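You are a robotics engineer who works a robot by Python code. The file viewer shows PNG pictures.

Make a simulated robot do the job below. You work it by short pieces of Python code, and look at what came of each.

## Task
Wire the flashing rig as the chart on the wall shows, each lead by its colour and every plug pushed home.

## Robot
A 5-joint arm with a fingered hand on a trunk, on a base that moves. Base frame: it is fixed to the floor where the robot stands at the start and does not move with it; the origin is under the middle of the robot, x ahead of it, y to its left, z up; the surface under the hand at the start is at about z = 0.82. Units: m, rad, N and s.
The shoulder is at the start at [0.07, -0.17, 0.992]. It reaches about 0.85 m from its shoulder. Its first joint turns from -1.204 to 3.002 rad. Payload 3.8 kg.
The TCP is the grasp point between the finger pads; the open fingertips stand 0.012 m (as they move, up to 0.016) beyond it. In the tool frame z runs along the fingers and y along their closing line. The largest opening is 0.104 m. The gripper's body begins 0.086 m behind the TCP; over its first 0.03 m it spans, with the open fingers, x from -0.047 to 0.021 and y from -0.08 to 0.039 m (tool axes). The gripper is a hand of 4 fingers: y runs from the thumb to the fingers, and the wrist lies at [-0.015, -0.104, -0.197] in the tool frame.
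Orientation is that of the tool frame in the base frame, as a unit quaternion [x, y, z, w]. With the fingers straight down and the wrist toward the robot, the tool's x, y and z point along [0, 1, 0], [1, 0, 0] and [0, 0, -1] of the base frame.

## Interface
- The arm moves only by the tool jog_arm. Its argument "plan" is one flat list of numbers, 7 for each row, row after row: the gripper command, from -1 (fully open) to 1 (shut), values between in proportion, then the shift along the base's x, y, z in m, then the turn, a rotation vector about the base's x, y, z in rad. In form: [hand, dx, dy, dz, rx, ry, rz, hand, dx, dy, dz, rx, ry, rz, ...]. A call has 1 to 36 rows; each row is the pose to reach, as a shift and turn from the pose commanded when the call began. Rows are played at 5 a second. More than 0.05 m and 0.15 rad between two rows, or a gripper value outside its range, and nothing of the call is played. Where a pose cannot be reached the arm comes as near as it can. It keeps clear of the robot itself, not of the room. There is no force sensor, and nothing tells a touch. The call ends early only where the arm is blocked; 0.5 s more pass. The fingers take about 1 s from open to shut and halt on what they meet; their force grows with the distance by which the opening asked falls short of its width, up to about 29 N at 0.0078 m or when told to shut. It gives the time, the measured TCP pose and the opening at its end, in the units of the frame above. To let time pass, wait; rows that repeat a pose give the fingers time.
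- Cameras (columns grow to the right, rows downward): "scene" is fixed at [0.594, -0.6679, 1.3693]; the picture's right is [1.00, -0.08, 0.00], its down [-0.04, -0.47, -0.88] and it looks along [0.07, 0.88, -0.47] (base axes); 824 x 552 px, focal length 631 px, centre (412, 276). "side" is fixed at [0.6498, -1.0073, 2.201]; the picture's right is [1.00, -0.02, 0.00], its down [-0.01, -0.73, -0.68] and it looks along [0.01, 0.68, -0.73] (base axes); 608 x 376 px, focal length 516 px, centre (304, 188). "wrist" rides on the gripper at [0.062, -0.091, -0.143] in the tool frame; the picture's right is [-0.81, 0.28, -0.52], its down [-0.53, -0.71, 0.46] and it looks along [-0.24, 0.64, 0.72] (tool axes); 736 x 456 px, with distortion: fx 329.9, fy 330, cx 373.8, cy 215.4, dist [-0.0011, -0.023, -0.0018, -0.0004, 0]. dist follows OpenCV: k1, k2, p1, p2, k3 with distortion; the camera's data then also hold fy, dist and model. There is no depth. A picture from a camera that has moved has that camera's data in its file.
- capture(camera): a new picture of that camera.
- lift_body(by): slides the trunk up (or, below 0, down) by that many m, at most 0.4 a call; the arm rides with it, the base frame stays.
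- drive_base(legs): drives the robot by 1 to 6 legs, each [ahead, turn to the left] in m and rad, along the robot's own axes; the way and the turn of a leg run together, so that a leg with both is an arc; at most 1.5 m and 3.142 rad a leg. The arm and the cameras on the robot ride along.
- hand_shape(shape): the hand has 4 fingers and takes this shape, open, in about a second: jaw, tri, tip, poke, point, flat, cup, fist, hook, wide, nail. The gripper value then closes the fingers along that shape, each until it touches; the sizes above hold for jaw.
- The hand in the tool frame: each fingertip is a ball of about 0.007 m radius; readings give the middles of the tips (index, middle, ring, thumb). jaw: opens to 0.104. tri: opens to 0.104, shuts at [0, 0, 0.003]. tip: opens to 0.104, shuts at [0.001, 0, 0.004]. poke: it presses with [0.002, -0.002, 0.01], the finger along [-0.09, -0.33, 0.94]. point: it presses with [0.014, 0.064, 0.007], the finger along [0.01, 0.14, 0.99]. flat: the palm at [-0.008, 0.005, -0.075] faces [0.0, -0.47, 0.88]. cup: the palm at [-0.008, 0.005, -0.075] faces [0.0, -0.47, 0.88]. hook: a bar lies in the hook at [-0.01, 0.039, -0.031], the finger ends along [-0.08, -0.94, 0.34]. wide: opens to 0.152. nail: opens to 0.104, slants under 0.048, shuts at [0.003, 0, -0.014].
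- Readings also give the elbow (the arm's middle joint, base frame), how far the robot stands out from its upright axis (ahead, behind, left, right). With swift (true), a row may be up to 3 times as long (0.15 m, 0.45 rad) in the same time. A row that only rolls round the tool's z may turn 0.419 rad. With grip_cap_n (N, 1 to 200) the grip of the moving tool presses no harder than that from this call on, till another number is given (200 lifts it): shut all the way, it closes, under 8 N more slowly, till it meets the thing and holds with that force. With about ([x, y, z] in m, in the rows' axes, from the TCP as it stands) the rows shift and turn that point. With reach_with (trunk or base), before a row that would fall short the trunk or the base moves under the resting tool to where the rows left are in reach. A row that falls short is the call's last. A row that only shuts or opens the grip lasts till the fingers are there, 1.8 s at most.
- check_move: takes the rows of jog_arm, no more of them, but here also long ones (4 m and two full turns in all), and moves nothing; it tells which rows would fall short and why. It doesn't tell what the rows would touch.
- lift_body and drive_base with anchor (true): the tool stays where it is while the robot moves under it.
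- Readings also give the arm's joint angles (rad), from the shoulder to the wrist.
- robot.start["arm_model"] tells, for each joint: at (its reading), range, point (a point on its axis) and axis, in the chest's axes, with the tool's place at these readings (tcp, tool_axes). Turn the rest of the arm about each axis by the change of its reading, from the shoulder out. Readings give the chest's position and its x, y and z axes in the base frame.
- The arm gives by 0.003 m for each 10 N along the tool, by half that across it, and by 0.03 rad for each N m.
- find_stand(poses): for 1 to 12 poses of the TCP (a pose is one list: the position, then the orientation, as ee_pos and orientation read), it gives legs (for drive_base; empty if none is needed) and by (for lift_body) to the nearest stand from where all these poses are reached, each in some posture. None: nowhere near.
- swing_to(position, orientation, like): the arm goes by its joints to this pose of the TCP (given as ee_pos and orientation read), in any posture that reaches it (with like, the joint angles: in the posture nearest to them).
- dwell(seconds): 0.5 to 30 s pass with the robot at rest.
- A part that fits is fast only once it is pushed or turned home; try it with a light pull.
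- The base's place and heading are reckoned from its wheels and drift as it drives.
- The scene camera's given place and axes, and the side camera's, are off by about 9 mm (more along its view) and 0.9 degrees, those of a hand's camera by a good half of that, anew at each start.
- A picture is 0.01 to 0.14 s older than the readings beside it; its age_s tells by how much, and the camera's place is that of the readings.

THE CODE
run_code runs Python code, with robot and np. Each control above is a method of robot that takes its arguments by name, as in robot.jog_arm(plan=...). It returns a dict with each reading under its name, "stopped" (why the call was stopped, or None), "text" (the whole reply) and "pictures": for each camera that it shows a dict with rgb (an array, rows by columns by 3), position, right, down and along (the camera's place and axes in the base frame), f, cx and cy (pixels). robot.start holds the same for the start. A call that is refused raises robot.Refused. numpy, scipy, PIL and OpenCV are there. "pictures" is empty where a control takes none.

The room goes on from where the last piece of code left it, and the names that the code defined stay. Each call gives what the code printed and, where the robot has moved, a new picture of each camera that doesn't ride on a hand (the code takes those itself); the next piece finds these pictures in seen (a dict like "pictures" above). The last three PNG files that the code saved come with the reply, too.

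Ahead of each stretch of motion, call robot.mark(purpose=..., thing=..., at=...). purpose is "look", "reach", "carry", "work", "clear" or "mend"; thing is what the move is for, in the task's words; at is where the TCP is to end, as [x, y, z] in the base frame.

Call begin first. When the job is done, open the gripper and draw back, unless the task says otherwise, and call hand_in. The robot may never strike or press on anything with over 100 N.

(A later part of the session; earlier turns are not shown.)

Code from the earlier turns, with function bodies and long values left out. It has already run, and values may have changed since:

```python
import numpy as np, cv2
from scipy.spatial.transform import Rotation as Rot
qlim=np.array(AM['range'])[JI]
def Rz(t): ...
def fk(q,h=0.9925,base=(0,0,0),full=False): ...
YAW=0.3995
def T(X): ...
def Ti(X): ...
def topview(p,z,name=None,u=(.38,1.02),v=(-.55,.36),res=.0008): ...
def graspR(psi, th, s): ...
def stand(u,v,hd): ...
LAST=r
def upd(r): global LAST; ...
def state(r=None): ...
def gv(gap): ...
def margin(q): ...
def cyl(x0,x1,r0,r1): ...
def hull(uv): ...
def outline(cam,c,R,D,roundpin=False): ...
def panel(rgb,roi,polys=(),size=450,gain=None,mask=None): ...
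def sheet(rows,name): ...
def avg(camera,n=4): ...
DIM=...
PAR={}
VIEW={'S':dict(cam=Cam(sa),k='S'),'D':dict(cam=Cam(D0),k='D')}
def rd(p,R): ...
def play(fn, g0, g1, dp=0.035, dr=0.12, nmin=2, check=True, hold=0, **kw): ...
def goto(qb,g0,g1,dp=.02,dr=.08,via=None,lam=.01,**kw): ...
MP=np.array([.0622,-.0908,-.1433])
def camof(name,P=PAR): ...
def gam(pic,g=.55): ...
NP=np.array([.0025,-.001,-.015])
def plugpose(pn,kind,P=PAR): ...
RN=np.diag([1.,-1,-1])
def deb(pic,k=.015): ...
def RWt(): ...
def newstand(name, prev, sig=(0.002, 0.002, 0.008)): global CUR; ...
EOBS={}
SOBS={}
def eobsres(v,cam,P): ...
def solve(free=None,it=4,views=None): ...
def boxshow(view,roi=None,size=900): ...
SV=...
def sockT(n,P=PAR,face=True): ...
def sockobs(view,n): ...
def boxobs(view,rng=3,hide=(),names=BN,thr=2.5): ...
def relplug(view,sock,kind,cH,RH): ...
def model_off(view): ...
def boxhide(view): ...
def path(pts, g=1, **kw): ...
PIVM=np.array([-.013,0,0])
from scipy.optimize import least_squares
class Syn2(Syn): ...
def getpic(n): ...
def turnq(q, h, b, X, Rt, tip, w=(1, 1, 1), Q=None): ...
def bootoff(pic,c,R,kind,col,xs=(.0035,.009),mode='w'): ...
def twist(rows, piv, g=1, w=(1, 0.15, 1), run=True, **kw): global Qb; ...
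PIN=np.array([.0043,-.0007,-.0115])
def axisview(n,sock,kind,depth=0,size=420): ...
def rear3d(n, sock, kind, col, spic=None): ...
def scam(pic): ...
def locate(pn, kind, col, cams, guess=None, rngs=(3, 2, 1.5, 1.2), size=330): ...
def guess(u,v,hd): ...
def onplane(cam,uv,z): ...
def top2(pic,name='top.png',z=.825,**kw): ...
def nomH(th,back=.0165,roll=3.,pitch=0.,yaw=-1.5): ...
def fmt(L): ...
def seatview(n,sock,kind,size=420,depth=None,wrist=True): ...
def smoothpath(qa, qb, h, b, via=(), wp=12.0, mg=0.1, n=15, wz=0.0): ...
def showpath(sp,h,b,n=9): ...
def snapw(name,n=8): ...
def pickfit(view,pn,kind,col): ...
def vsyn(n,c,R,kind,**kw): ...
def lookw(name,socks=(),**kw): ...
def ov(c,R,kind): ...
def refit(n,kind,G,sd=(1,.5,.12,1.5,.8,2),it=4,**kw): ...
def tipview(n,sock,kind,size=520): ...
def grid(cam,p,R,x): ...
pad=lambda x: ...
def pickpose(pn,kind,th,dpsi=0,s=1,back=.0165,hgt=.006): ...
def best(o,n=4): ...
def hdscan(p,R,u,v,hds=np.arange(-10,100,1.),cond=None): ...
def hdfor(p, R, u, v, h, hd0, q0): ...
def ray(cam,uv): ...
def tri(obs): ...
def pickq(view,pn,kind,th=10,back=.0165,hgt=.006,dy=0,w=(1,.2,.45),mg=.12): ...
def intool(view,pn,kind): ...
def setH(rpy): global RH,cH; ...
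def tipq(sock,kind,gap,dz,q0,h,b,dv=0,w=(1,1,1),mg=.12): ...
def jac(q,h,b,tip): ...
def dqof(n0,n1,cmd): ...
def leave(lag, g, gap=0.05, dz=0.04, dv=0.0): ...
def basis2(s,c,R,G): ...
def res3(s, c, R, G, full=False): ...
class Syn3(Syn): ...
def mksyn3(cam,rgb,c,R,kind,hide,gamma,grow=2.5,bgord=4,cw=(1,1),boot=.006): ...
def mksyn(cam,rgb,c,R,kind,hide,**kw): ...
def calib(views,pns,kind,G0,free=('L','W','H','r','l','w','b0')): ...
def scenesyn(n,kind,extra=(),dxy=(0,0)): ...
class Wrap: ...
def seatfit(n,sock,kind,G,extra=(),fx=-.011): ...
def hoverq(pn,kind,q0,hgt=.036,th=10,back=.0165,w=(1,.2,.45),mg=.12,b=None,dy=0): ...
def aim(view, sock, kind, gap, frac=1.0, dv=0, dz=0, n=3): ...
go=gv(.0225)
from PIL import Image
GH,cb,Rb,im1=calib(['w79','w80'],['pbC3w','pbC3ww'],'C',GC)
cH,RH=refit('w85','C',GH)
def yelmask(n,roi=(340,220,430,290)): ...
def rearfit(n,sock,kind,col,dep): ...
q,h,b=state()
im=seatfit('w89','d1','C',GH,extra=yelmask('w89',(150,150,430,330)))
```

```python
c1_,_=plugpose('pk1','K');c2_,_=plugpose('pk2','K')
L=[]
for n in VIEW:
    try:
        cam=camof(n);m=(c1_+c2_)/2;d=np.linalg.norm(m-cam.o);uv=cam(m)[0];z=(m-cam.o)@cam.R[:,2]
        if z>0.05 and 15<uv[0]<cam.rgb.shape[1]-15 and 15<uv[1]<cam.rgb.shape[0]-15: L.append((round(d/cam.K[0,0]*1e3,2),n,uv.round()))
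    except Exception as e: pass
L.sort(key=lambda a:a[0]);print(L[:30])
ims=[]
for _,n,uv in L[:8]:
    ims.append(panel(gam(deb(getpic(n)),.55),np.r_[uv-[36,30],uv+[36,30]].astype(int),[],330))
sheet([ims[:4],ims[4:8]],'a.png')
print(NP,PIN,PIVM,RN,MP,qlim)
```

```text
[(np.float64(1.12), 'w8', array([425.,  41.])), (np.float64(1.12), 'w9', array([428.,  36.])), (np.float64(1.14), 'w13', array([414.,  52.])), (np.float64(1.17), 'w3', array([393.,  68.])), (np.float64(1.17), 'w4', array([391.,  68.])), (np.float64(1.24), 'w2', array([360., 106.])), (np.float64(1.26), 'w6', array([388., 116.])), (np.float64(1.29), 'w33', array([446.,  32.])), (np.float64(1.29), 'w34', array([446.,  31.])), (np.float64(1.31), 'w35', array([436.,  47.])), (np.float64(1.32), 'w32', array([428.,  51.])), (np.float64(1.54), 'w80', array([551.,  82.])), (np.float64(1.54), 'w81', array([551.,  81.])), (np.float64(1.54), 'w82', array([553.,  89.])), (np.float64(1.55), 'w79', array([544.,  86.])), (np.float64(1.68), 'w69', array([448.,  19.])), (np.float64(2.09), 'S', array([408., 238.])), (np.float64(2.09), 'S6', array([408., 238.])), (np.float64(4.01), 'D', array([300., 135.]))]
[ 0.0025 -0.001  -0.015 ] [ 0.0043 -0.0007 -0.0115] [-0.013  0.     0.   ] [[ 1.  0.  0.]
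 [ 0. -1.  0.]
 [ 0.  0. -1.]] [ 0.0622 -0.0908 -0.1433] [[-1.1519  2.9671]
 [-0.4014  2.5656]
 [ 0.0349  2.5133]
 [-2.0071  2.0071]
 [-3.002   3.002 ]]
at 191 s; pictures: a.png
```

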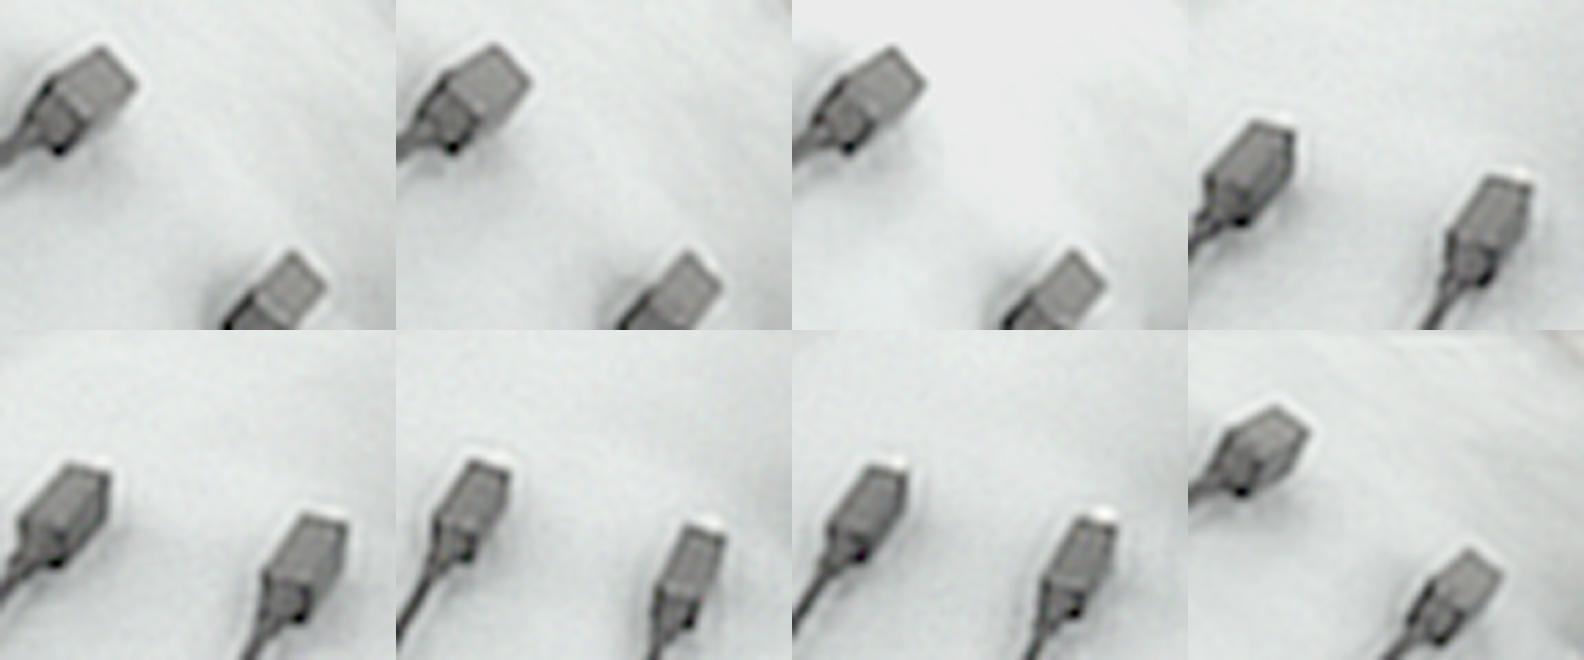

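```python
q,h,b=state();ub=T(np.r_[b[:2],0]);print(ub,np.degrees(b[2]-YAW),q.round(2))
def cordpose(u,v,hd,th=5,hgt=.006):
    R=graspR(np.radians(hd)+YAW,np.radians(th),1);X=Ti([u,v,PAR['zt'][0]+hgt]);return X-R@NP,R
for nm,(u,v,a) in dict(pinch=(.618,.198,72),pinch2=(.618,.198,55),pinch3=(.618,.198,90),end=(.52,-.01,140),end2=(.52,.02,120),end3=(.50,.03,120),k2=(.68,.13,45),k2b=(.66,.17,35),k1=(.64,.12,45)).items():
    for th in (3,10):
        best=None
        for hd0 in (70,90):
            for q0 in ([-.5,.7,1.6,-1.2,1.6],[-.9,.7,1.8,-.4,1.]):
                hd,qq,e=hdfor(*rd(*cordpose(u,v,a,th)),ub[0],ub[1],h,hd0,q0)
                if e<1e-6 and (best is None or margin(qq)>margin(best[1])): best=(hd,qq)
        if best is None: print(nm,th,None);continue
        hd,qq=best;p,R,P,A=fk(qq,h,stand(ub[0],ub[1],np.radians(hd)),True)
        print(nm,th,'hd',round(hd,1),qq.round(2),'mg',round(margin(qq),2),'wrist',T(P[3]).round(2),'cam',T(p+R@MP).round(3),'elb',T(P[2]).round(2))
print({k:v for k,v in LAST.items() if k not in('text','pictures')})
```

```text
[ 0.1943 -0.0334  0.    ] 43.719145325219486 [-0.1   0.66  1.55 -1.88  2.3 ]
pinch 3 hd 98.8 [-0.59  0.61  1.75 -1.5   2.32] mg 0.5 wrist [0.51 0.21 1.01] cam [0.551 0.277 0.959] elb [ 0.56 -0.04  1.15]
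pinch 10 hd 107.5 [-0.8   0.67  1.77 -1.36  2.65] mg 0.35 wrist [0.51 0.18 1.  ] cam [0.546 0.262 0.964] elb [ 0.59 -0.01  1.19]
pinch2 3 hd 93.0 [-0.38  0.52  1.67 -1.69  2.35] mg 0.32 wrist [0.52 0.24 1.01] cam [0.577 0.294 0.959] elb [ 0.53 -0.03  1.11]
pinch2 10 hd 98.1 [-0.52  0.57  1.72 -1.6   2.57] mg 0.41 wrist [0.51 0.22 1.  ] cam [0.567 0.281 0.964] elb [ 0.55 -0.03  1.14]
pinch3 3 hd 115.7 [-0.99  0.73  1.76 -1.19  2.58] mg 0.16 wrist [0.52 0.17 1.01] cam [0.53  0.252 0.959] elb [0.61 0.03 1.24]
pinch3 10 None
end 3 hd 57.3 [-0.84  0.41  1.93 -0.46  0.54] mg 0.31 wrist [ 0.48 -0.11  1.01] cam [ 0.423 -0.043  0.959] elb [ 0.37 -0.32  1.17]
end 10 hd 62.3 [-0.91  0.5   1.88 -0.3   0.77] mg 0.24 wrist [ 0.49 -0.12  1.  ] cam [ 0.435 -0.054  0.964] elb [ 0.42 -0.32  1.19]
end2 3 hd 30.1 [-0.5  -0.09  1.89 -0.75 -0.05] mg 0.31 wrist [ 0.44 -0.05  1.01] cam [0.417 0.023 0.959] elb [ 0.21 -0.19  1.09]
end2 10 hd 47.0 [-0.66  0.18  1.93 -0.61  0.52] mg 0.49 wrist [ 0.46 -0.07  1.  ] cam [0.425 0.008 0.964] elb [ 0.29 -0.27  1.12]
end3 3 hd 25.0 [-0.51 -0.22  1.88 -0.74 -0.24] mg 0.18 wrist [ 0.42 -0.04  1.01] cam [0.397 0.033 0.959] elb [ 0.17 -0.15  1.1 ]
end3 10 hd 44.6 [-0.65  0.08  1.94 -0.62  0.39] mg 0.48 wrist [ 0.44 -0.06  1.  ] cam [0.405 0.018 0.964] elb [ 0.25 -0.25  1.11]
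k2 3 hd 80.9 [-0.3   0.54  1.59 -1.66  2.28] mg 0.34 wrist [0.59 0.19 1.01] cam [0.656 0.232 0.959] elb [ 0.54 -0.08  1.11]
k2 10 hd 85.1 [-0.43  0.58  1.65 -1.58  2.48] mg 0.43 wrist [0.57 0.17 1.  ] cam [0.644 0.22  0.964] elb [ 0.55 -0.09  1.13]
k2b 3 hd 82.4 [-0.16  0.47  1.5  -1.79  2.39] mg 0.22 wrist [0.58 0.24 1.01] cam [0.654 0.275 0.959] elb [ 0.52 -0.02  1.1 ]
k2b 10 hd 86.3 [-0.27  0.51  1.57 -1.73  2.56] mg 0.28 wrist [0.56 0.23 1.  ] cam [0.64  0.265 0.964] elb [ 0.53 -0.04  1.11]
k1 3 hd 84.3 [-0.41  0.51  1.7  -1.7   2.39] mg 0.3 wrist [0.55 0.18 1.01] cam [0.616 0.222 0.959] elb [ 0.53 -0.09  1.12]
k1 10 hd 89.7 [-0.55  0.56  1.75 -1.61  2.61] mg 0.39 wrist [0.53 0.16 1.  ] cam [0.604 0.21  0.964] elb [ 0.54 -0.09  1.14]
{'stopped': None, 't': 191.4, 'ee_pos': [0.7853, 0.1116, 0.8941], 'orientation': [0.976, 0.199, 0.083, 0.042], 'finger_gap': 0.0234, 'shape': 'nail', 'fingertips': [[0.0015, 0.0198, -0.014], [-0.0072, -0.0039, -0.0463], [-0.0256, -0.0065, -0.0549], [0.0028, -0.0185, -0.0146]], 'joint angles': [-0.096, 0.656, 0.0, 1.552, 0.0, -1.881, 2.3], 'elbow': [0.5693, -0.0355, 1.1299], "joints allow a turn about the tool's z of": [0.0, 0.0], 'trunk travel left (down, up)': [-0.852, 0.088], 'robot x, y, heading': [0.1924, 0.0455, 1.162], 'stands out': [0.43, 0.272, 0.309, 0.563], 'chest position': [0.192, 0.0448, 1.399], 'chest axes': [[0.397, 0.9178, -0.0002], [-0.9178, 0.397, 0.0003], [0.0003, 0.0001, 1.0]]}
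at 191 s; pictures: none, as the robot has not moved
```

```python
sheet([[panel(s82['rgb'],[60,300,220,420],[],600),panel(s89['rgb'],[20,320,180,440],[],600)]],'a.png')
sd_=avg('side',6);Image.fromarray(np.uint8(sd_['rgb'][100:376,20:330])).resize((1240,1104),Image.LANCZOS).save('b.png')
print(sorted({(v['st'],round(np.degrees(v['rd']['robot x, y, heading'][2]-YAW))) for v in VIEW.values() if 'rd' in v and v.get('st')}))
```

```text
[('st0', -23), ('st1', 59), ('st10', 62), ('st11', 67), ('st12', 44), ('st2', 43), ('st3', 47), ('st3', 48), ('st4', 60), ('st5', 15), ('st6', 57), ('st7', 9), ('st8', 28), ('st9', 52), ('st9', 53)]
at 191 s; pictures: a.png, b.png
```

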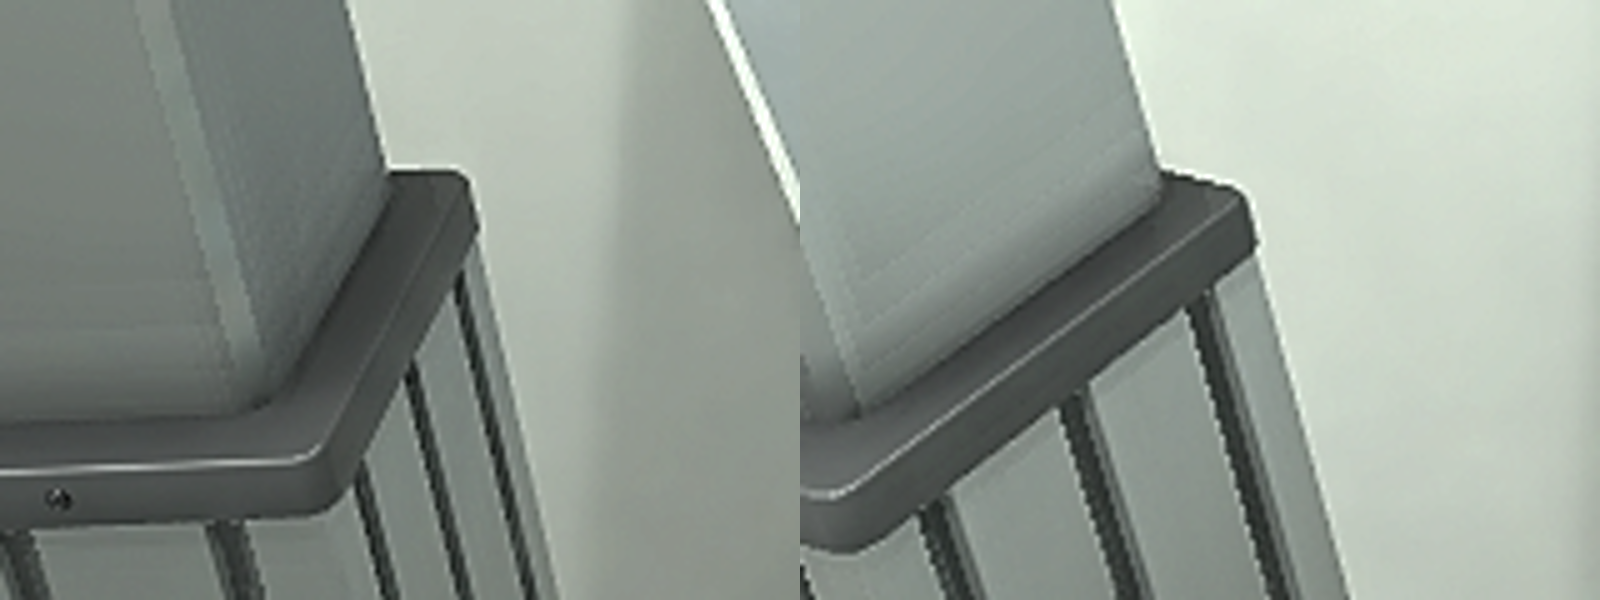

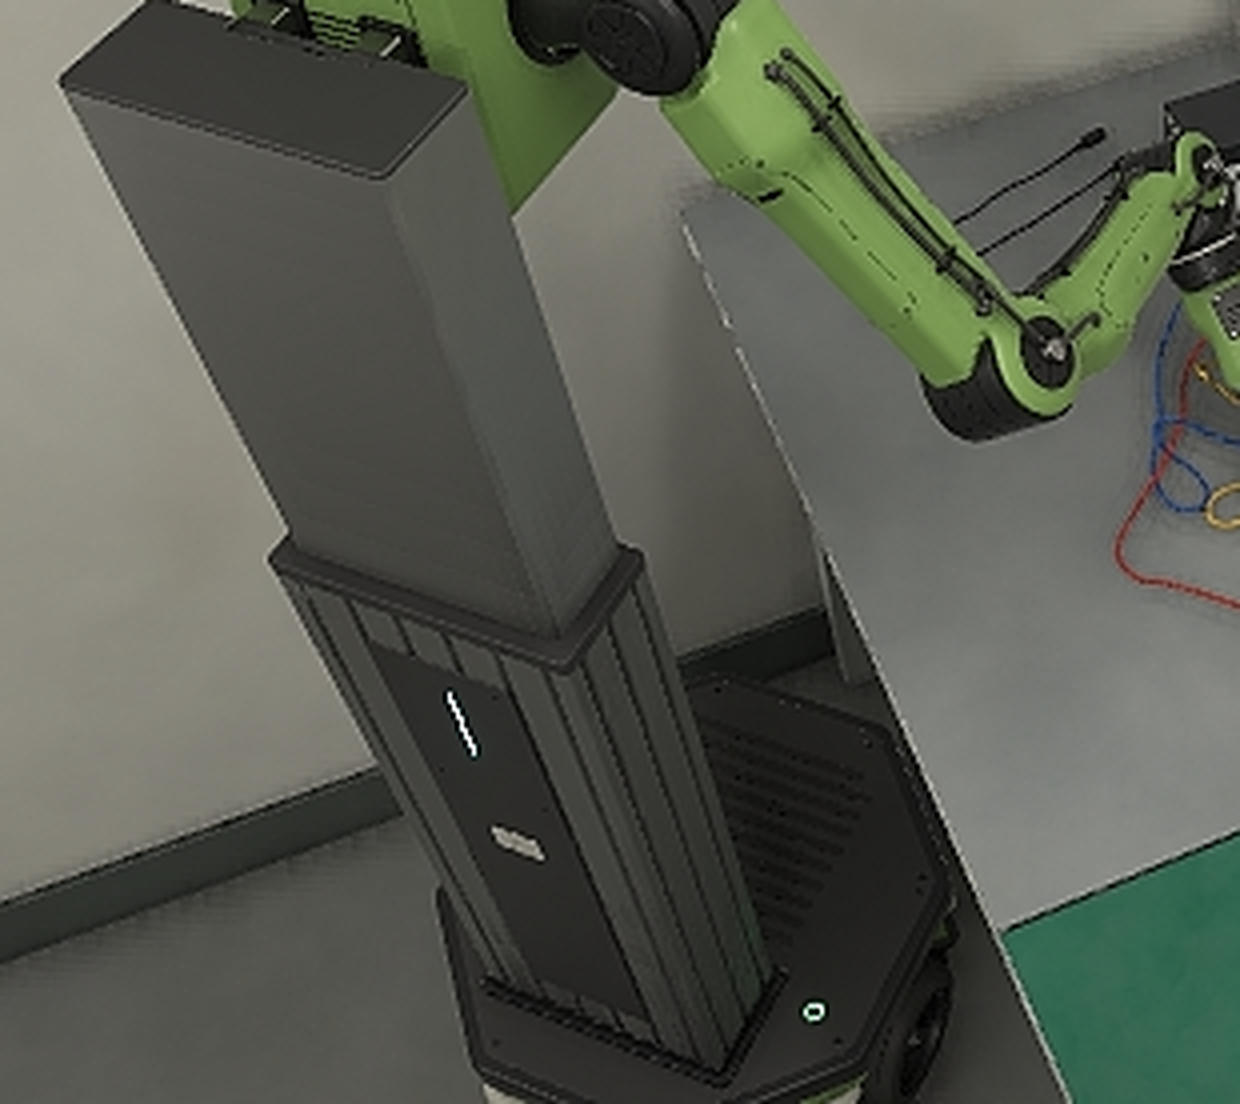

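```python
cs=scam(s89);ba=np.array(VIEW['w82']['rd']['robot x, y, heading']);bb=np.array(VIEW['w89']['rd']['robot x, y, heading'])
for ua,ub_ in (((153,335.4),(108,358.4)),((123.6,391.6),(27,419))):
    f=lambda x: np.r_[cs(np.r_[ba[:2],0]+Rz(ba[2])@x)[0]-ua,cs(np.r_[bb[:2],0]+Rz(bb[2])@x)[0]-ub_]
    r_=least_squares(f,[-.1,-.12,.9]);x=r_.x;print(x.round(3),r_.fun.round(1),[(hd,round(ub[0]+(Rz(np.radians(hd))@x)[0],3)) for hd in (68,80,90,95)])
def cordq(u,v,hd,q0,b,hgt=.006,th=6,w=(1,.3,.15),mg=.12,verbose=True):
    p,R=rd(*cordpose(u,v,hd,th,hgt));X=p+R@NP;Rp=R@graspR(0,np.radians(th),1).T
    def f(q_):
        pp,RR=fk(q_,h,b);return np.r_[(pp+RR@NP-X)*300,Rp.T@Rot.from_matrix(RR@R.T).as_rotvec()*w,3*np.maximum(0,mg-np.minimum(q_-qlim[:,0],qlim[:,1]-q_))]
    r=least_squares(f,q0,xtol=1e-12,ftol=1e-13);p,R,P,A=fk(r.x,h,b,True);x=T(R[:,0])
    if verbose: print((u,v),'q',r.x.round(2),'hd',round(np.degrees(np.arctan2(x[1],x[0]))),'y slope',round(np.degrees(np.arcsin(R[2,1])),1),'lean',round(np.degrees(np.arcsin(R[2,0])),1),'wrist',T(P[3]).round(2),'cam',T(p+R@MP).round(3))
    return r.x
for hd in (80,85,90):
    b2=stand(ub[0],ub[1],np.radians(hd));print(hd)
    qp=cordq(.618,.198,70,[-.5,.55,1.7,-1.5,2.3],b2)
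    qq=qp
    for u,v,a in ((.58,.12,85),(.55,.06,100),(.53,.02,115),(.52,-.01,125)): qq=cordq(u,v,a,qq,b2,hgt=.018)
    cordq(.68,.13,45,qp,b2,th=9,w=(1,.2,.45))
```

```text
[-0.063 -0.135  0.965] [-0.2 -0.5  0.1  0.5] [(68, np.float64(0.296)), (80, np.float64(0.316)), (90, np.float64(0.329)), (95, np.float64(0.334))]
[-0.171 -0.136  0.966] [-0.2 -0.3  0.1  0.3] [(68, np.float64(0.257)), (80, np.float64(0.299)), (90, np.float64(0.331)), (95, np.float64(0.345))]
80
(0.618, 0.198) q [-0.03  0.36  1.47 -1.89  2.49] hd 24 y slope -4.1 lean 1.5 wrist [0.56 0.27 1.02] cam [0.639 0.295 0.963]
(0.58, 0.12) q [-0.34  0.37  1.8  -1.89  2.51] hd 29 y slope -4.9 lean 2.2 wrist [0.52 0.19 1.03] cam [0.591 0.216 0.977]
(0.55, 0.06) q [-0.5   0.35  1.91 -1.89  2.64] hd 25 y slope -3.8 lean 2.4 wrist [0.49 0.13 1.03] cam [0.567 0.157 0.976]
(0.53, 0.02) q [-0.6   0.32  1.96 -1.89  2.73] hd 21 y slope -2.3 lean 2.2 wrist [0.47 0.1  1.02] cam [0.553 0.12  0.974]
(0.52, -0.01) q [-0.66  0.31  1.97 -1.89  2.77] hd 19 y slope -0.4 lean 1.6 wrist [0.47 0.08 1.02] cam [0.545 0.094 0.97 ]
(0.68, 0.13) q [-0.28  0.53  1.58 -1.67  2.26] hd 44 y slope -0.6 lean 2.5 wrist [0.59 0.19 1.01] cam [0.658 0.232 0.959]
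85
(0.618, 0.198) q [-0.12  0.42  1.51 -1.87  2.36] hd 36 y slope -0.7 lean -1.1 wrist [0.55 0.27 1.01] cam [0.618 0.307 0.956]
(0.58, 0.12) q [-0.4   0.42  1.81 -1.89  2.43] hd 40 y slope -1.0 lean -1.0 wrist [0.51 0.19 1.02] cam [0.573 0.228 0.968]
(0.55, 0.06) q [-0.56  0.38  1.91 -1.89  2.57] hd 34 y slope -0.2 lean -0.6 wrist [0.48 0.14 1.02] cam [0.552 0.169 0.967]
(0.53, 0.02) q [-0.65  0.35  1.95 -1.89  2.68] hd 29 y slope 1.0 lean -0.2 wrist [0.47 0.11 1.02] cam [0.54  0.131 0.966]
(0.52, -0.01) q [-0.73  0.33  1.98 -1.84  2.75] hd 26 y slope 0.8 lean 0.6 wrist [0.46 0.08 1.02] cam [0.533 0.099 0.967]
(0.68, 0.13) q [-0.43  0.58  1.64 -1.58  2.48] hd 45 y slope 0.0 lean 9.7 wrist [0.57 0.17 1.  ] cam [0.644 0.221 0.964]
90
(0.618, 0.198) q [-0.3   0.49  1.64 -1.74  2.27] hd 53 y slope -0.9 lean 0.0 wrist [0.53 0.25 1.01] cam [0.586 0.3   0.957]
(0.58, 0.12) q [-0.53  0.47  1.86 -1.8   2.37] hd 52 y slope -0.3 lean -1.8 wrist [0.49 0.18 1.02] cam [0.551 0.226 0.966]
(0.55, 0.06) q [-0.65  0.41  1.93 -1.83  2.53] hd 43 y slope 1.0 lean -2.3 wrist [0.47 0.13 1.02] cam [0.535 0.173 0.964]
(0.53, 0.02) q [-0.73  0.37  1.97 -1.83  2.66] hd 36 y slope 1.8 lean -1.3 wrist [0.46 0.1  1.02] cam [0.526 0.134 0.964]
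(0.52, -0.01) q [-0.8   0.34  1.99 -1.8   2.74] hd 32 y slope 2.0 lean -0.5 wrist [0.45 0.08 1.02] cam [0.522 0.103 0.964]
(0.68, 0.13) q [-0.55  0.62  1.67 -1.5   2.67] hd 45 y slope 0.3 lean 14.9 wrist [0.56 0.16 1.  ] cam [0.635 0.212 0.966]
at 191 s; pictures: none, as the robot has not moved
```

```python
im=top2(s88,None,z=PAR['zt'][0]+.002,u=(.56,.86),v=(.08,.32),res=.0003)
Image.fromarray(im).save('a.png')
hd=85;b2=stand(ub[0],ub[1],np.radians(hd))
qp=cordq(.645,.152,22,[-.3,.45,1.6,-1.8,2.4],b2,th=4,w=(1,.3,.2))
qh=cordq(.645,.152,22,qp,b2,hgt=.07,th=4,w=(1,.3,.2))
qq=qp
for u,v,a in ((.61,.11,30),(.57,.05,35),(.53,0,35),(.51,-.03,35)): qq=cordq(u,v,a,qq,b2,hgt=.018)
q,h,b=state();print(T(fk(q,h,b)[0]),T(fk(qh,h,b)[0]))
sp=smoothpath(q,qh,h,b);showpath(sp,h,b,5)
```

```text
(0.645, 0.152) q [-0.26  0.47  1.58 -1.81  2.63] hd 28 y slope 0.8 lean 9.5 wrist [0.55 0.22 1.  ] cam [0.637 0.252 0.963]
(0.645, 0.152) q [-0.4   0.58  1.89 -1.89  2.57] hd 39 y slope 0.6 lean 12.4 wrist [0.54 0.2  1.06] cam [0.614 0.243 1.029]
(0.61, 0.11) q [-0.43  0.46  1.79 -1.83  2.62] hd 32 y slope 0.2 lean 7.3 wrist [0.52 0.18 1.02] cam [0.599 0.21  0.974]
(0.57, 0.05) q [-0.6   0.42  1.91 -1.83  2.68] hd 31 y slope -0.1 lean 4.5 wrist [0.49 0.12 1.02] cam [0.567 0.153 0.972]
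(0.53, 0) q [-0.72  0.35  1.98 -1.83  2.77] hd 26 y slope 0.0 lean 2.5 wrist [0.46 0.08 1.02] cam [0.54  0.106 0.97 ]
(0.51, -0.03) q [-0.79  0.32  2.   -1.8   2.81] hd 23 y slope 0.2 lean 1.5 wrist [0.45 0.06 1.02] cam [0.527 0.076 0.969]
[ 0.7675 -0.2036  0.8943] [ 0.6579 -0.193   0.8763]
[-0.1   0.66  1.55 -1.88  2.3 ] [ 0.768 -0.204  0.894] z [ 0.15 -0.11 -0.98] hd 1 wrist [ 0.72 -0.08  1.07] cam [ 0.81 -0.1   1.03] elb [ 0.51 -0.25  1.13]
[-0.17  0.65  1.64 -1.89  2.37] [ 0.745 -0.202  0.891] z [ 0.18 -0.1  -0.98] hd 0 wrist [ 0.7  -0.08  1.07] cam [ 0.78 -0.1   1.03] elb [ 0.49 -0.27  1.13]
[-0.25  0.63  1.73 -1.89  2.44] [ 0.72  -0.199  0.886] z [ 0.2  -0.08 -0.98] hd 0 wrist [ 0.67 -0.08  1.07] cam [ 0.75 -0.1   1.03] elb [ 0.47 -0.28  1.13]
[-0.32  0.61  1.81 -1.89  2.51] [ 0.691 -0.196  0.882] z [ 0.21 -0.05 -0.98] hd -1 wrist [ 0.64 -0.08  1.07] cam [ 0.72 -0.1   1.03] elb [ 0.45 -0.29  1.13]
[-0.4   0.58  1.89 -1.89  2.57] [ 0.658 -0.193  0.876] z [ 0.21 -0.02 -0.98] hd -3 wrist [ 0.61 -0.08  1.06] cam [ 0.69 -0.1   1.03] elb [ 0.43 -0.3   1.13]
at 191 s; pictures: a.png
```

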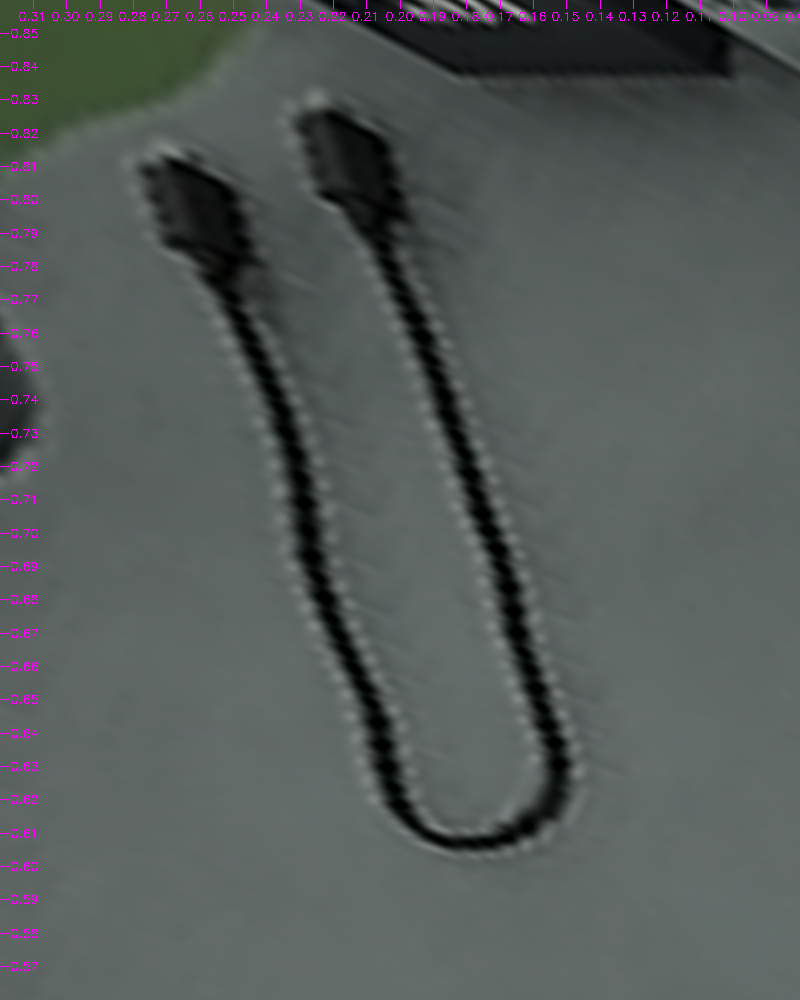

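```python
gc_=gv(.017)
qp=cordq(.655,.158,20,qp,b2,th=5,w=(1,.3,.2))
qh=cordq(.655,.158,20,qp,b2,hgt=.07,th=5,w=(1,.3,.2))
robot.mark(purpose='reach',thing='black lead',at=[float(x) for x in fk(qp,h,b2)[0]])
sp=smoothpath(q,qh,h,b)
r=play(lambda t: fk(sp(t),h,b),go,gc_,.03,.12)
r=upd(robot.drive_base(legs=[[0,float(b2[2]-b[2])]]));print(r['stopped'],r['finger_gap'],r['stands out'])
newstand('st13','st12',(.003,.003,.008))
q,h,b=state();print(np.degrees(b[2]-YAW),T(np.r_[b[:2],0]),T(fk(q,h,b)[0]))
snapw('w90')
Image.fromarray(np.uint8(np.clip(w90['rgb'],0,255))).resize((1472,912),Image.LANCZOS).save('a.png')
```

```text
(0.655, 0.158) q [-0.23  0.48  1.54 -1.8   2.65] hd 26 y slope 0.9 lean 11.0 wrist [0.56 0.23 1.  ] cam [0.647 0.256 0.963]
(0.655, 0.158) q [-0.37  0.58  1.86 -1.89  2.6 ] hd 37 y slope 0.9 lean 14.0 wrist [0.54 0.21 1.06] cam [0.624 0.249 1.029]
6 rows; stopped None err mm (bench axes) [-1.0164  0.2392 -0.9552] deg 0.2 gap 0.0172 h 1.399
None 0.0172 [0.345, 0.272, 0.309, 0.485]
85.1158599846691 [ 0.1943 -0.0335  0.    ] [0.6575 0.1582 0.8764]
at 196 s; pictures: scene, side, a.png
```

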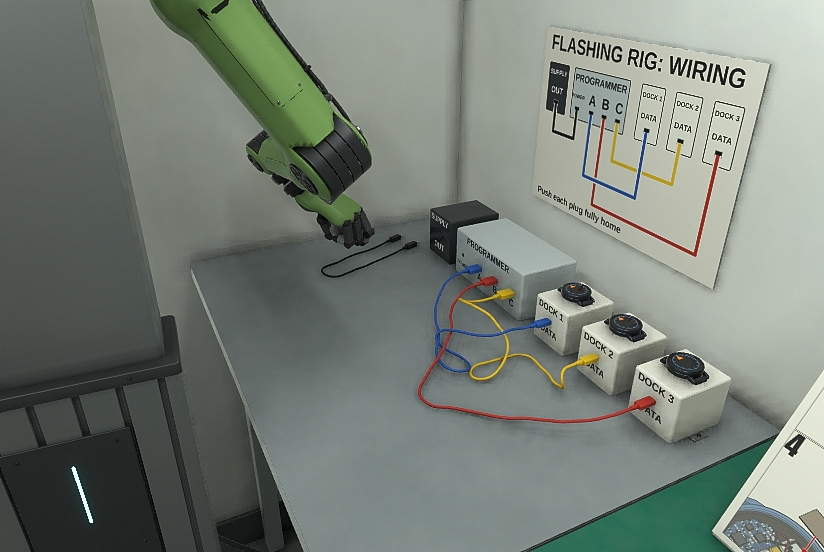

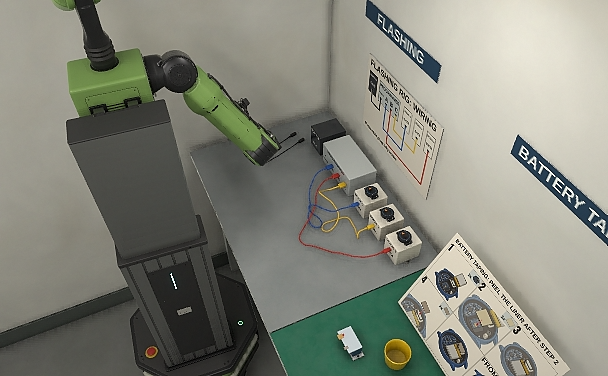

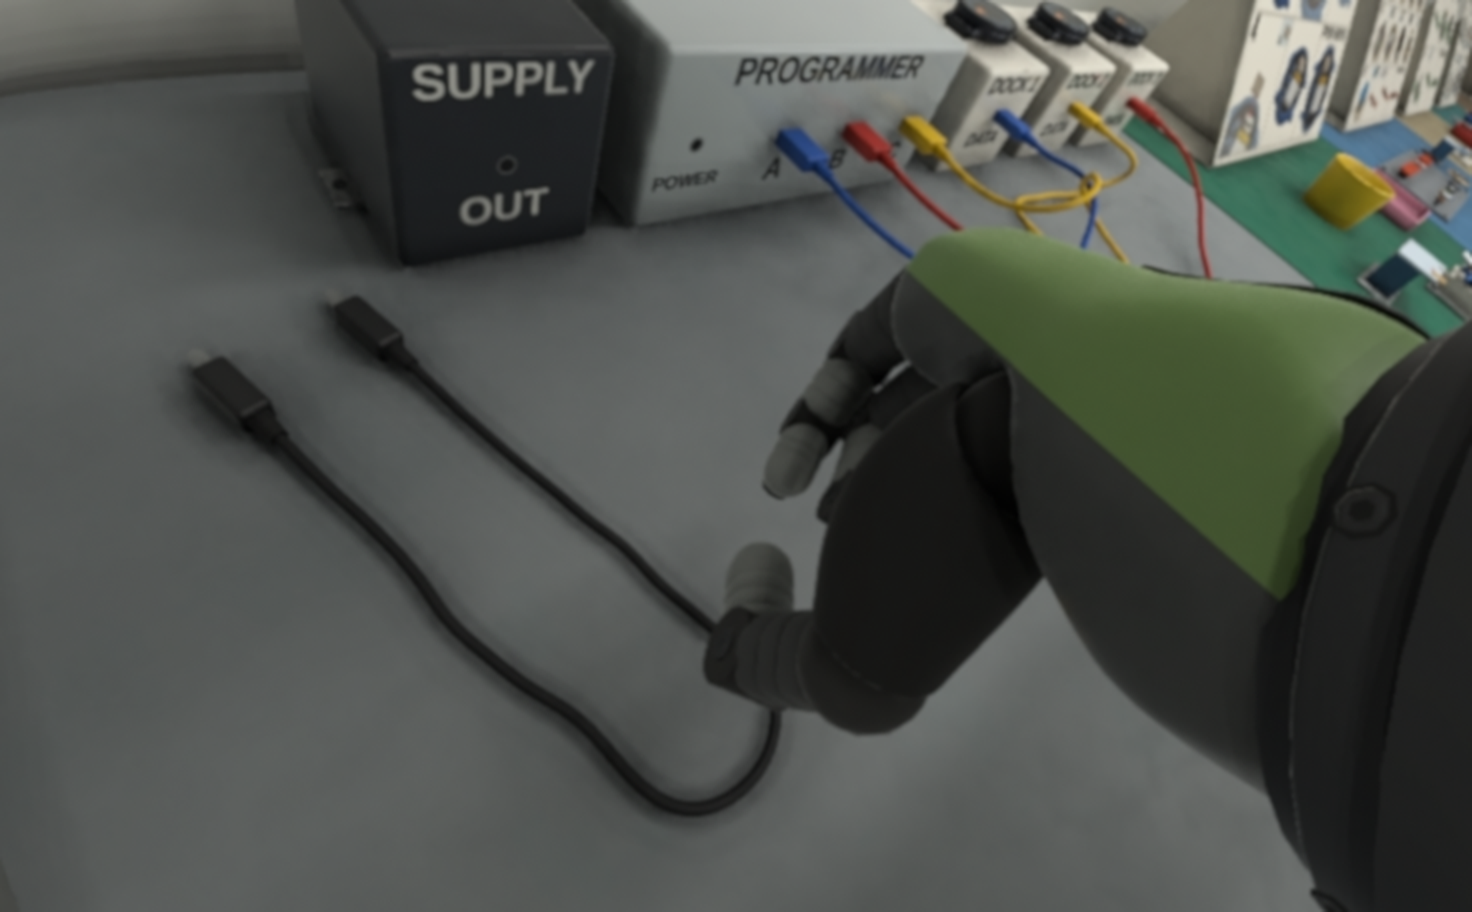

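```python
def refitview(name,socks=(),stand=True,rngs=(6,3,1.5),hide=(),extra=()):
    SV[name]=list(socks);vs=[v for v in VIEW if VIEW[v].get('st')==VIEW[name]['st']]
    for rng in rngs:
        EOBS[name]=boxobs(name,rng,hide)
        if rng<4: SOBS[name]={s_:sockobs(name,s_)[0] for s_ in socks}
        SD=solve([VIEW[name]['st']]*stand+['n'+v for v in vs]+list(extra),3,vs)
    e=eobsres(name,camof(name),PAR);print(name,'drift',(PAR[VIEW[name]['st']]*1e3).round(1),'noise',(PAR['n'+name]*1e3).round(1),'edges',len(e),np.sqrt(np.mean(e**2)).round(2),{s_:(camof(name)(RWt()@sockT(s_))[0]-sockobs(name,s_)[0]).round(2) for s_ in ('OUT','POWER')})
refitview('w90',['OUT','POWER'],rngs=(8,4,2,1.5))
a=boxshow('w90',[130,0,600,150],420)
cam=camof('w90');Q=RWt();ims=[]
for s_ in ('OUT','POWER'):
    c=sockT(s_);uv=cam(Q@c)[0];ci=cam((c+np.array([[0,.00275*np.cos(t),.00275*np.sin(t)] for t in np.linspace(0,6.28,24)]))@Q.T)
    ims.append(panel(gam(deb(w90),.6),np.r_[uv-12,uv+13].round().astype(int),[ci],330))
for pn in ('pk1','pk2'):
    c,R=plugpose(pn,'K');uv=cam(c-R[:,0]*.012)[0];ims.append(panel(gam(deb(w90),.6),np.r_[uv-[30,28],uv+[30,28]].round().astype(int),outline(cam,c,R,DIM['K'],True),330))
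sheet([[a],ims],'a.png')
p=dict(w90,position=cam.o,right=cam.R[:,0],down=cam.R[:,1],along=cam.R[:,2]);Image.fromarray(topview(p,PAR['zt'][0]+.002,None,u=(.58,.86),v=(.08,.32),res=.0003)).save('b.png')
```

```text
w90 drift [ 0.3 -0.4  2.4] noise [ 0.   0.1 -0.5 -2.5 -0.2 -0.2] edges 122 0.65 {'OUT': array([ 0.35, -0.08]), 'POWER': array([ 0.23, -0.1 ])}
at 196 s; pictures: a.png, b.png
```

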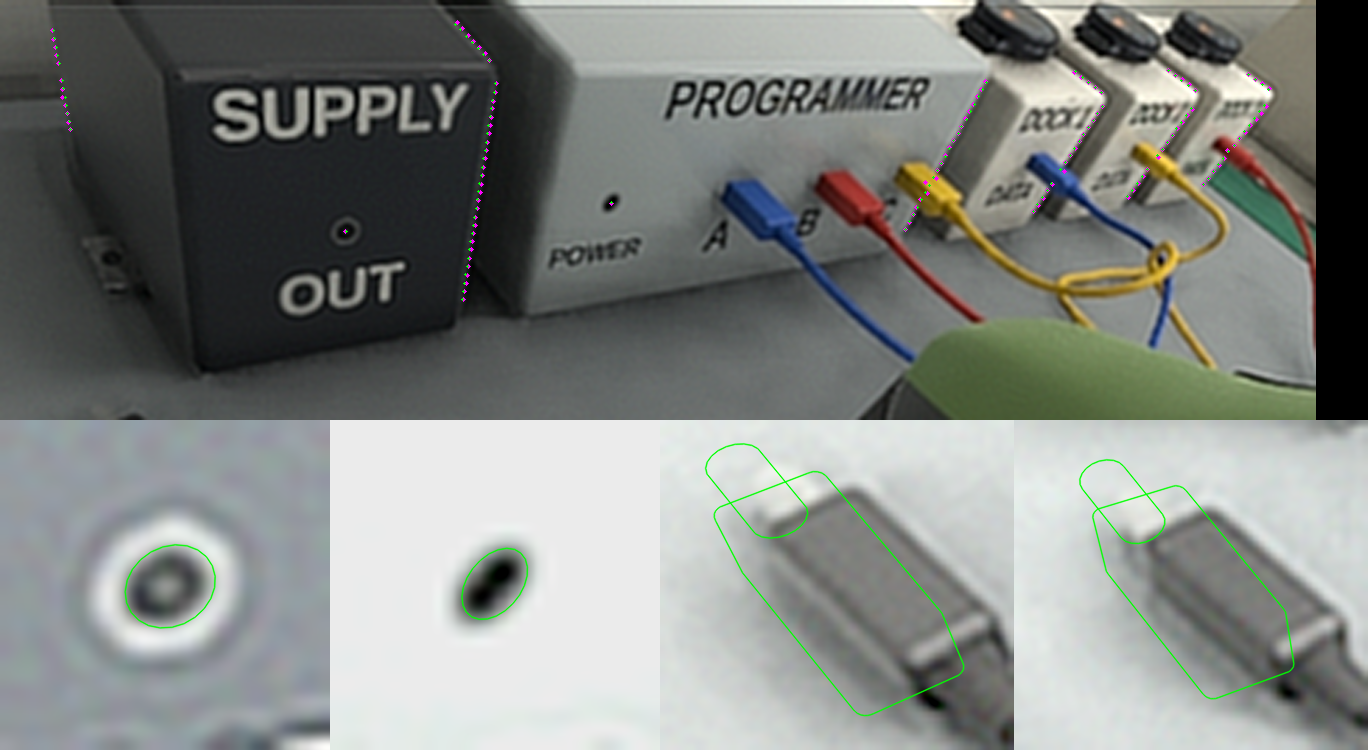

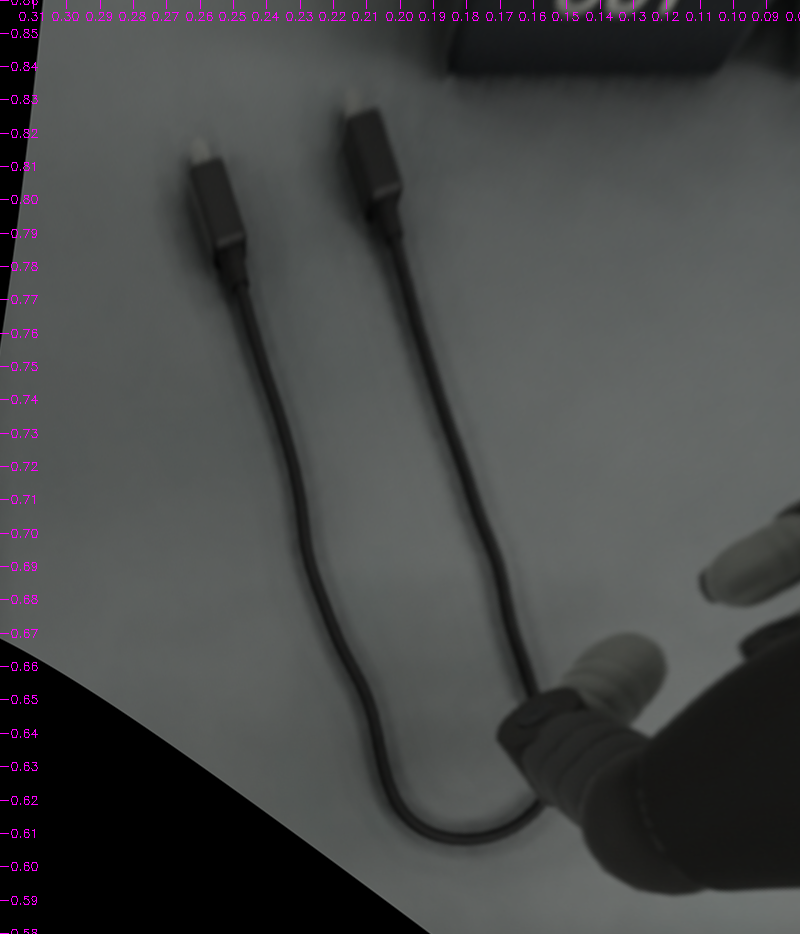

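```python
dp_,dR=model_off('w90');print(T(dp_)*1e3)
d_=T(dp_)
qg=cordq(.655+d_[0],.161+d_[1],20,qp,b,hgt=.006+d_[2],th=5,w=(1,.3,.2));print(fk(qg,h,b)[0])
q,h,b=state()
r=goto(qg,gc_,gc_,dp=.014)
snapw('w91');print(LAST['ee_pos'],LAST['fingertips'])
Image.fromarray(np.uint8(np.clip(gam(w91,.7)[120:420,200:560],0,255))).resize((1080,900),Image.LANCZOS).save('a.png')
```

```text
[-0.0589 -1.0083  0.5945]
(np.float64(0.6549410704714369), np.float64(0.1599917220399267)) q [-0.24  0.48  1.55 -1.8   2.66] hd 26 y slope 0.9 lean 11.0 wrist [0.56 0.23 1.  ] cam [0.645 0.257 0.964]
[0.5429 0.4012 0.8129]
7 rows; stopped None err mm (bench axes) [-0.1072  2.3815  0.091 ] deg 0.25 gap 0.0173 h 1.3998
[0.5419, 0.4034, 0.813] [[0.0028, 0.0157, -0.0132], [-0.0089, -0.0037, -0.0471], [-0.0256, -0.0065, -0.0549], [0.0021, -0.0164, -0.0145]]
at 198 s; pictures: scene, side, a.png
```

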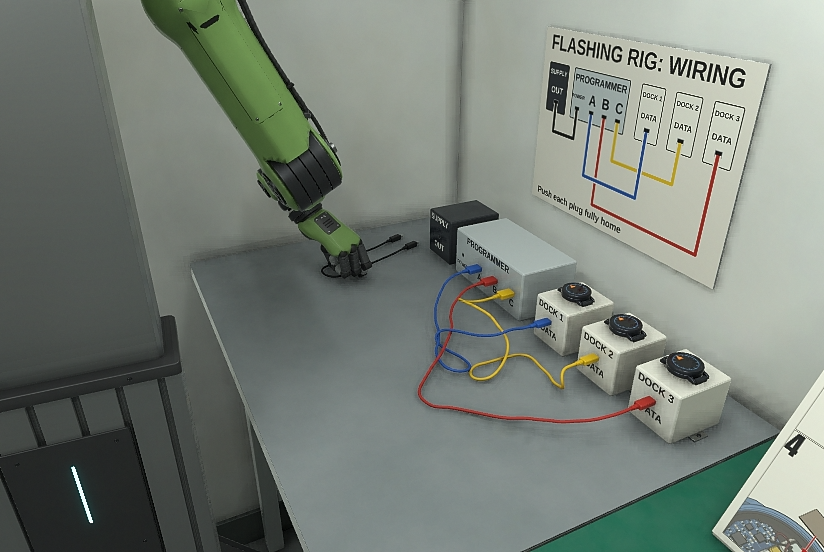

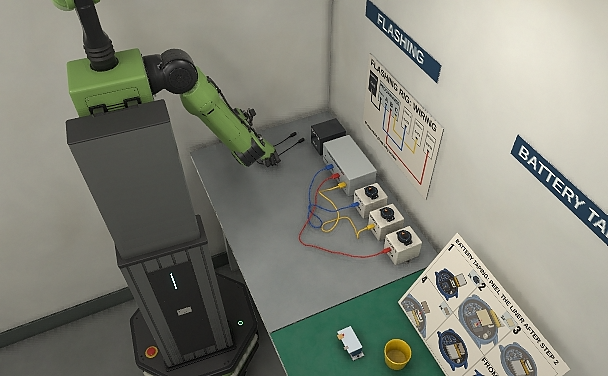

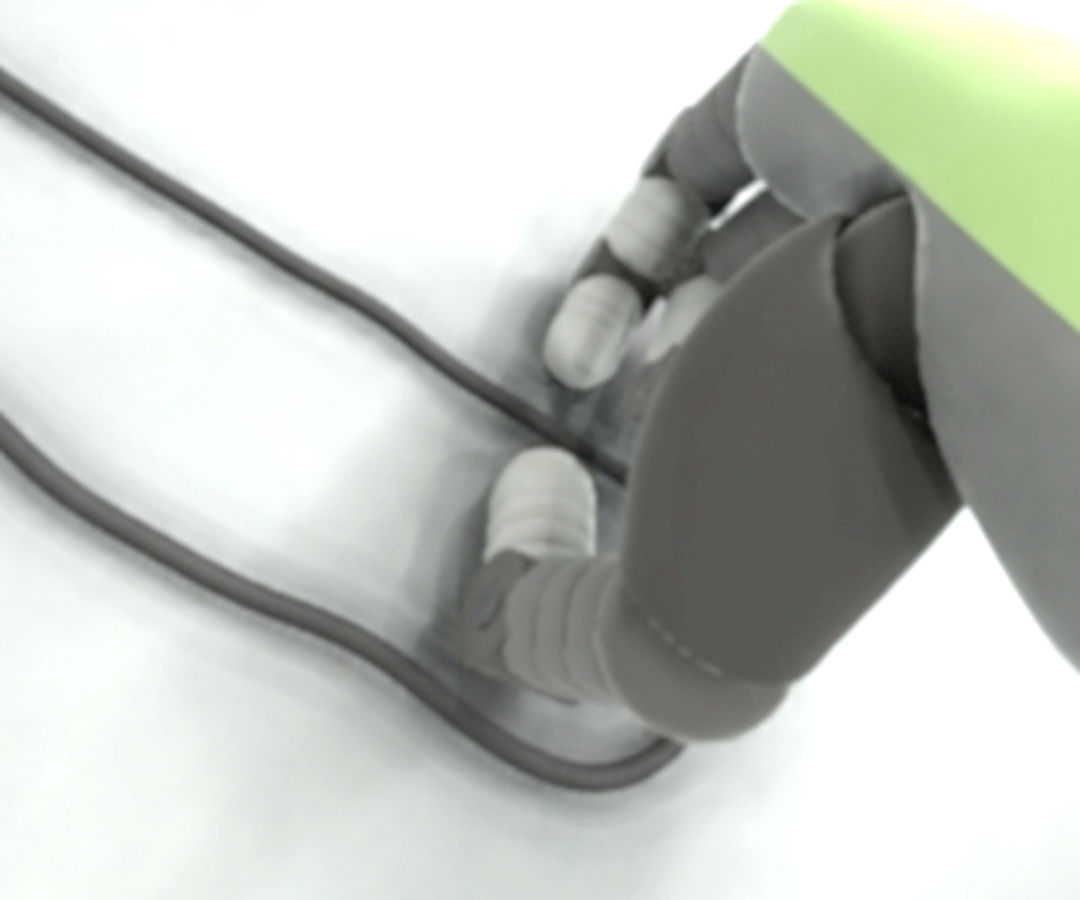

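```python
r=upd(robot.jog_arm(plan=[1,0,0,0,0,0,0],grip_cap_n=5));print(r['stopped'],r['finger_gap'],r['fingertips'],r['ee_pos'])
snapw('w92')
Image.fromarray(np.uint8(np.clip(gam(deb(w92),.7)[190:340,290:470],0,255))).resize((1080,900),Image.LANCZOS).save('a.png')
```

```text
None 0.0069 [[0.0045, 0.0079, -0.0134], [-0.0089, -0.0037, -0.0471], [-0.0256, -0.0065, -0.0549], [0.0022, -0.0116, -0.0151]] [0.5419, 0.4032, 0.813]
at 199 s; pictures: scene, side, a.png
```

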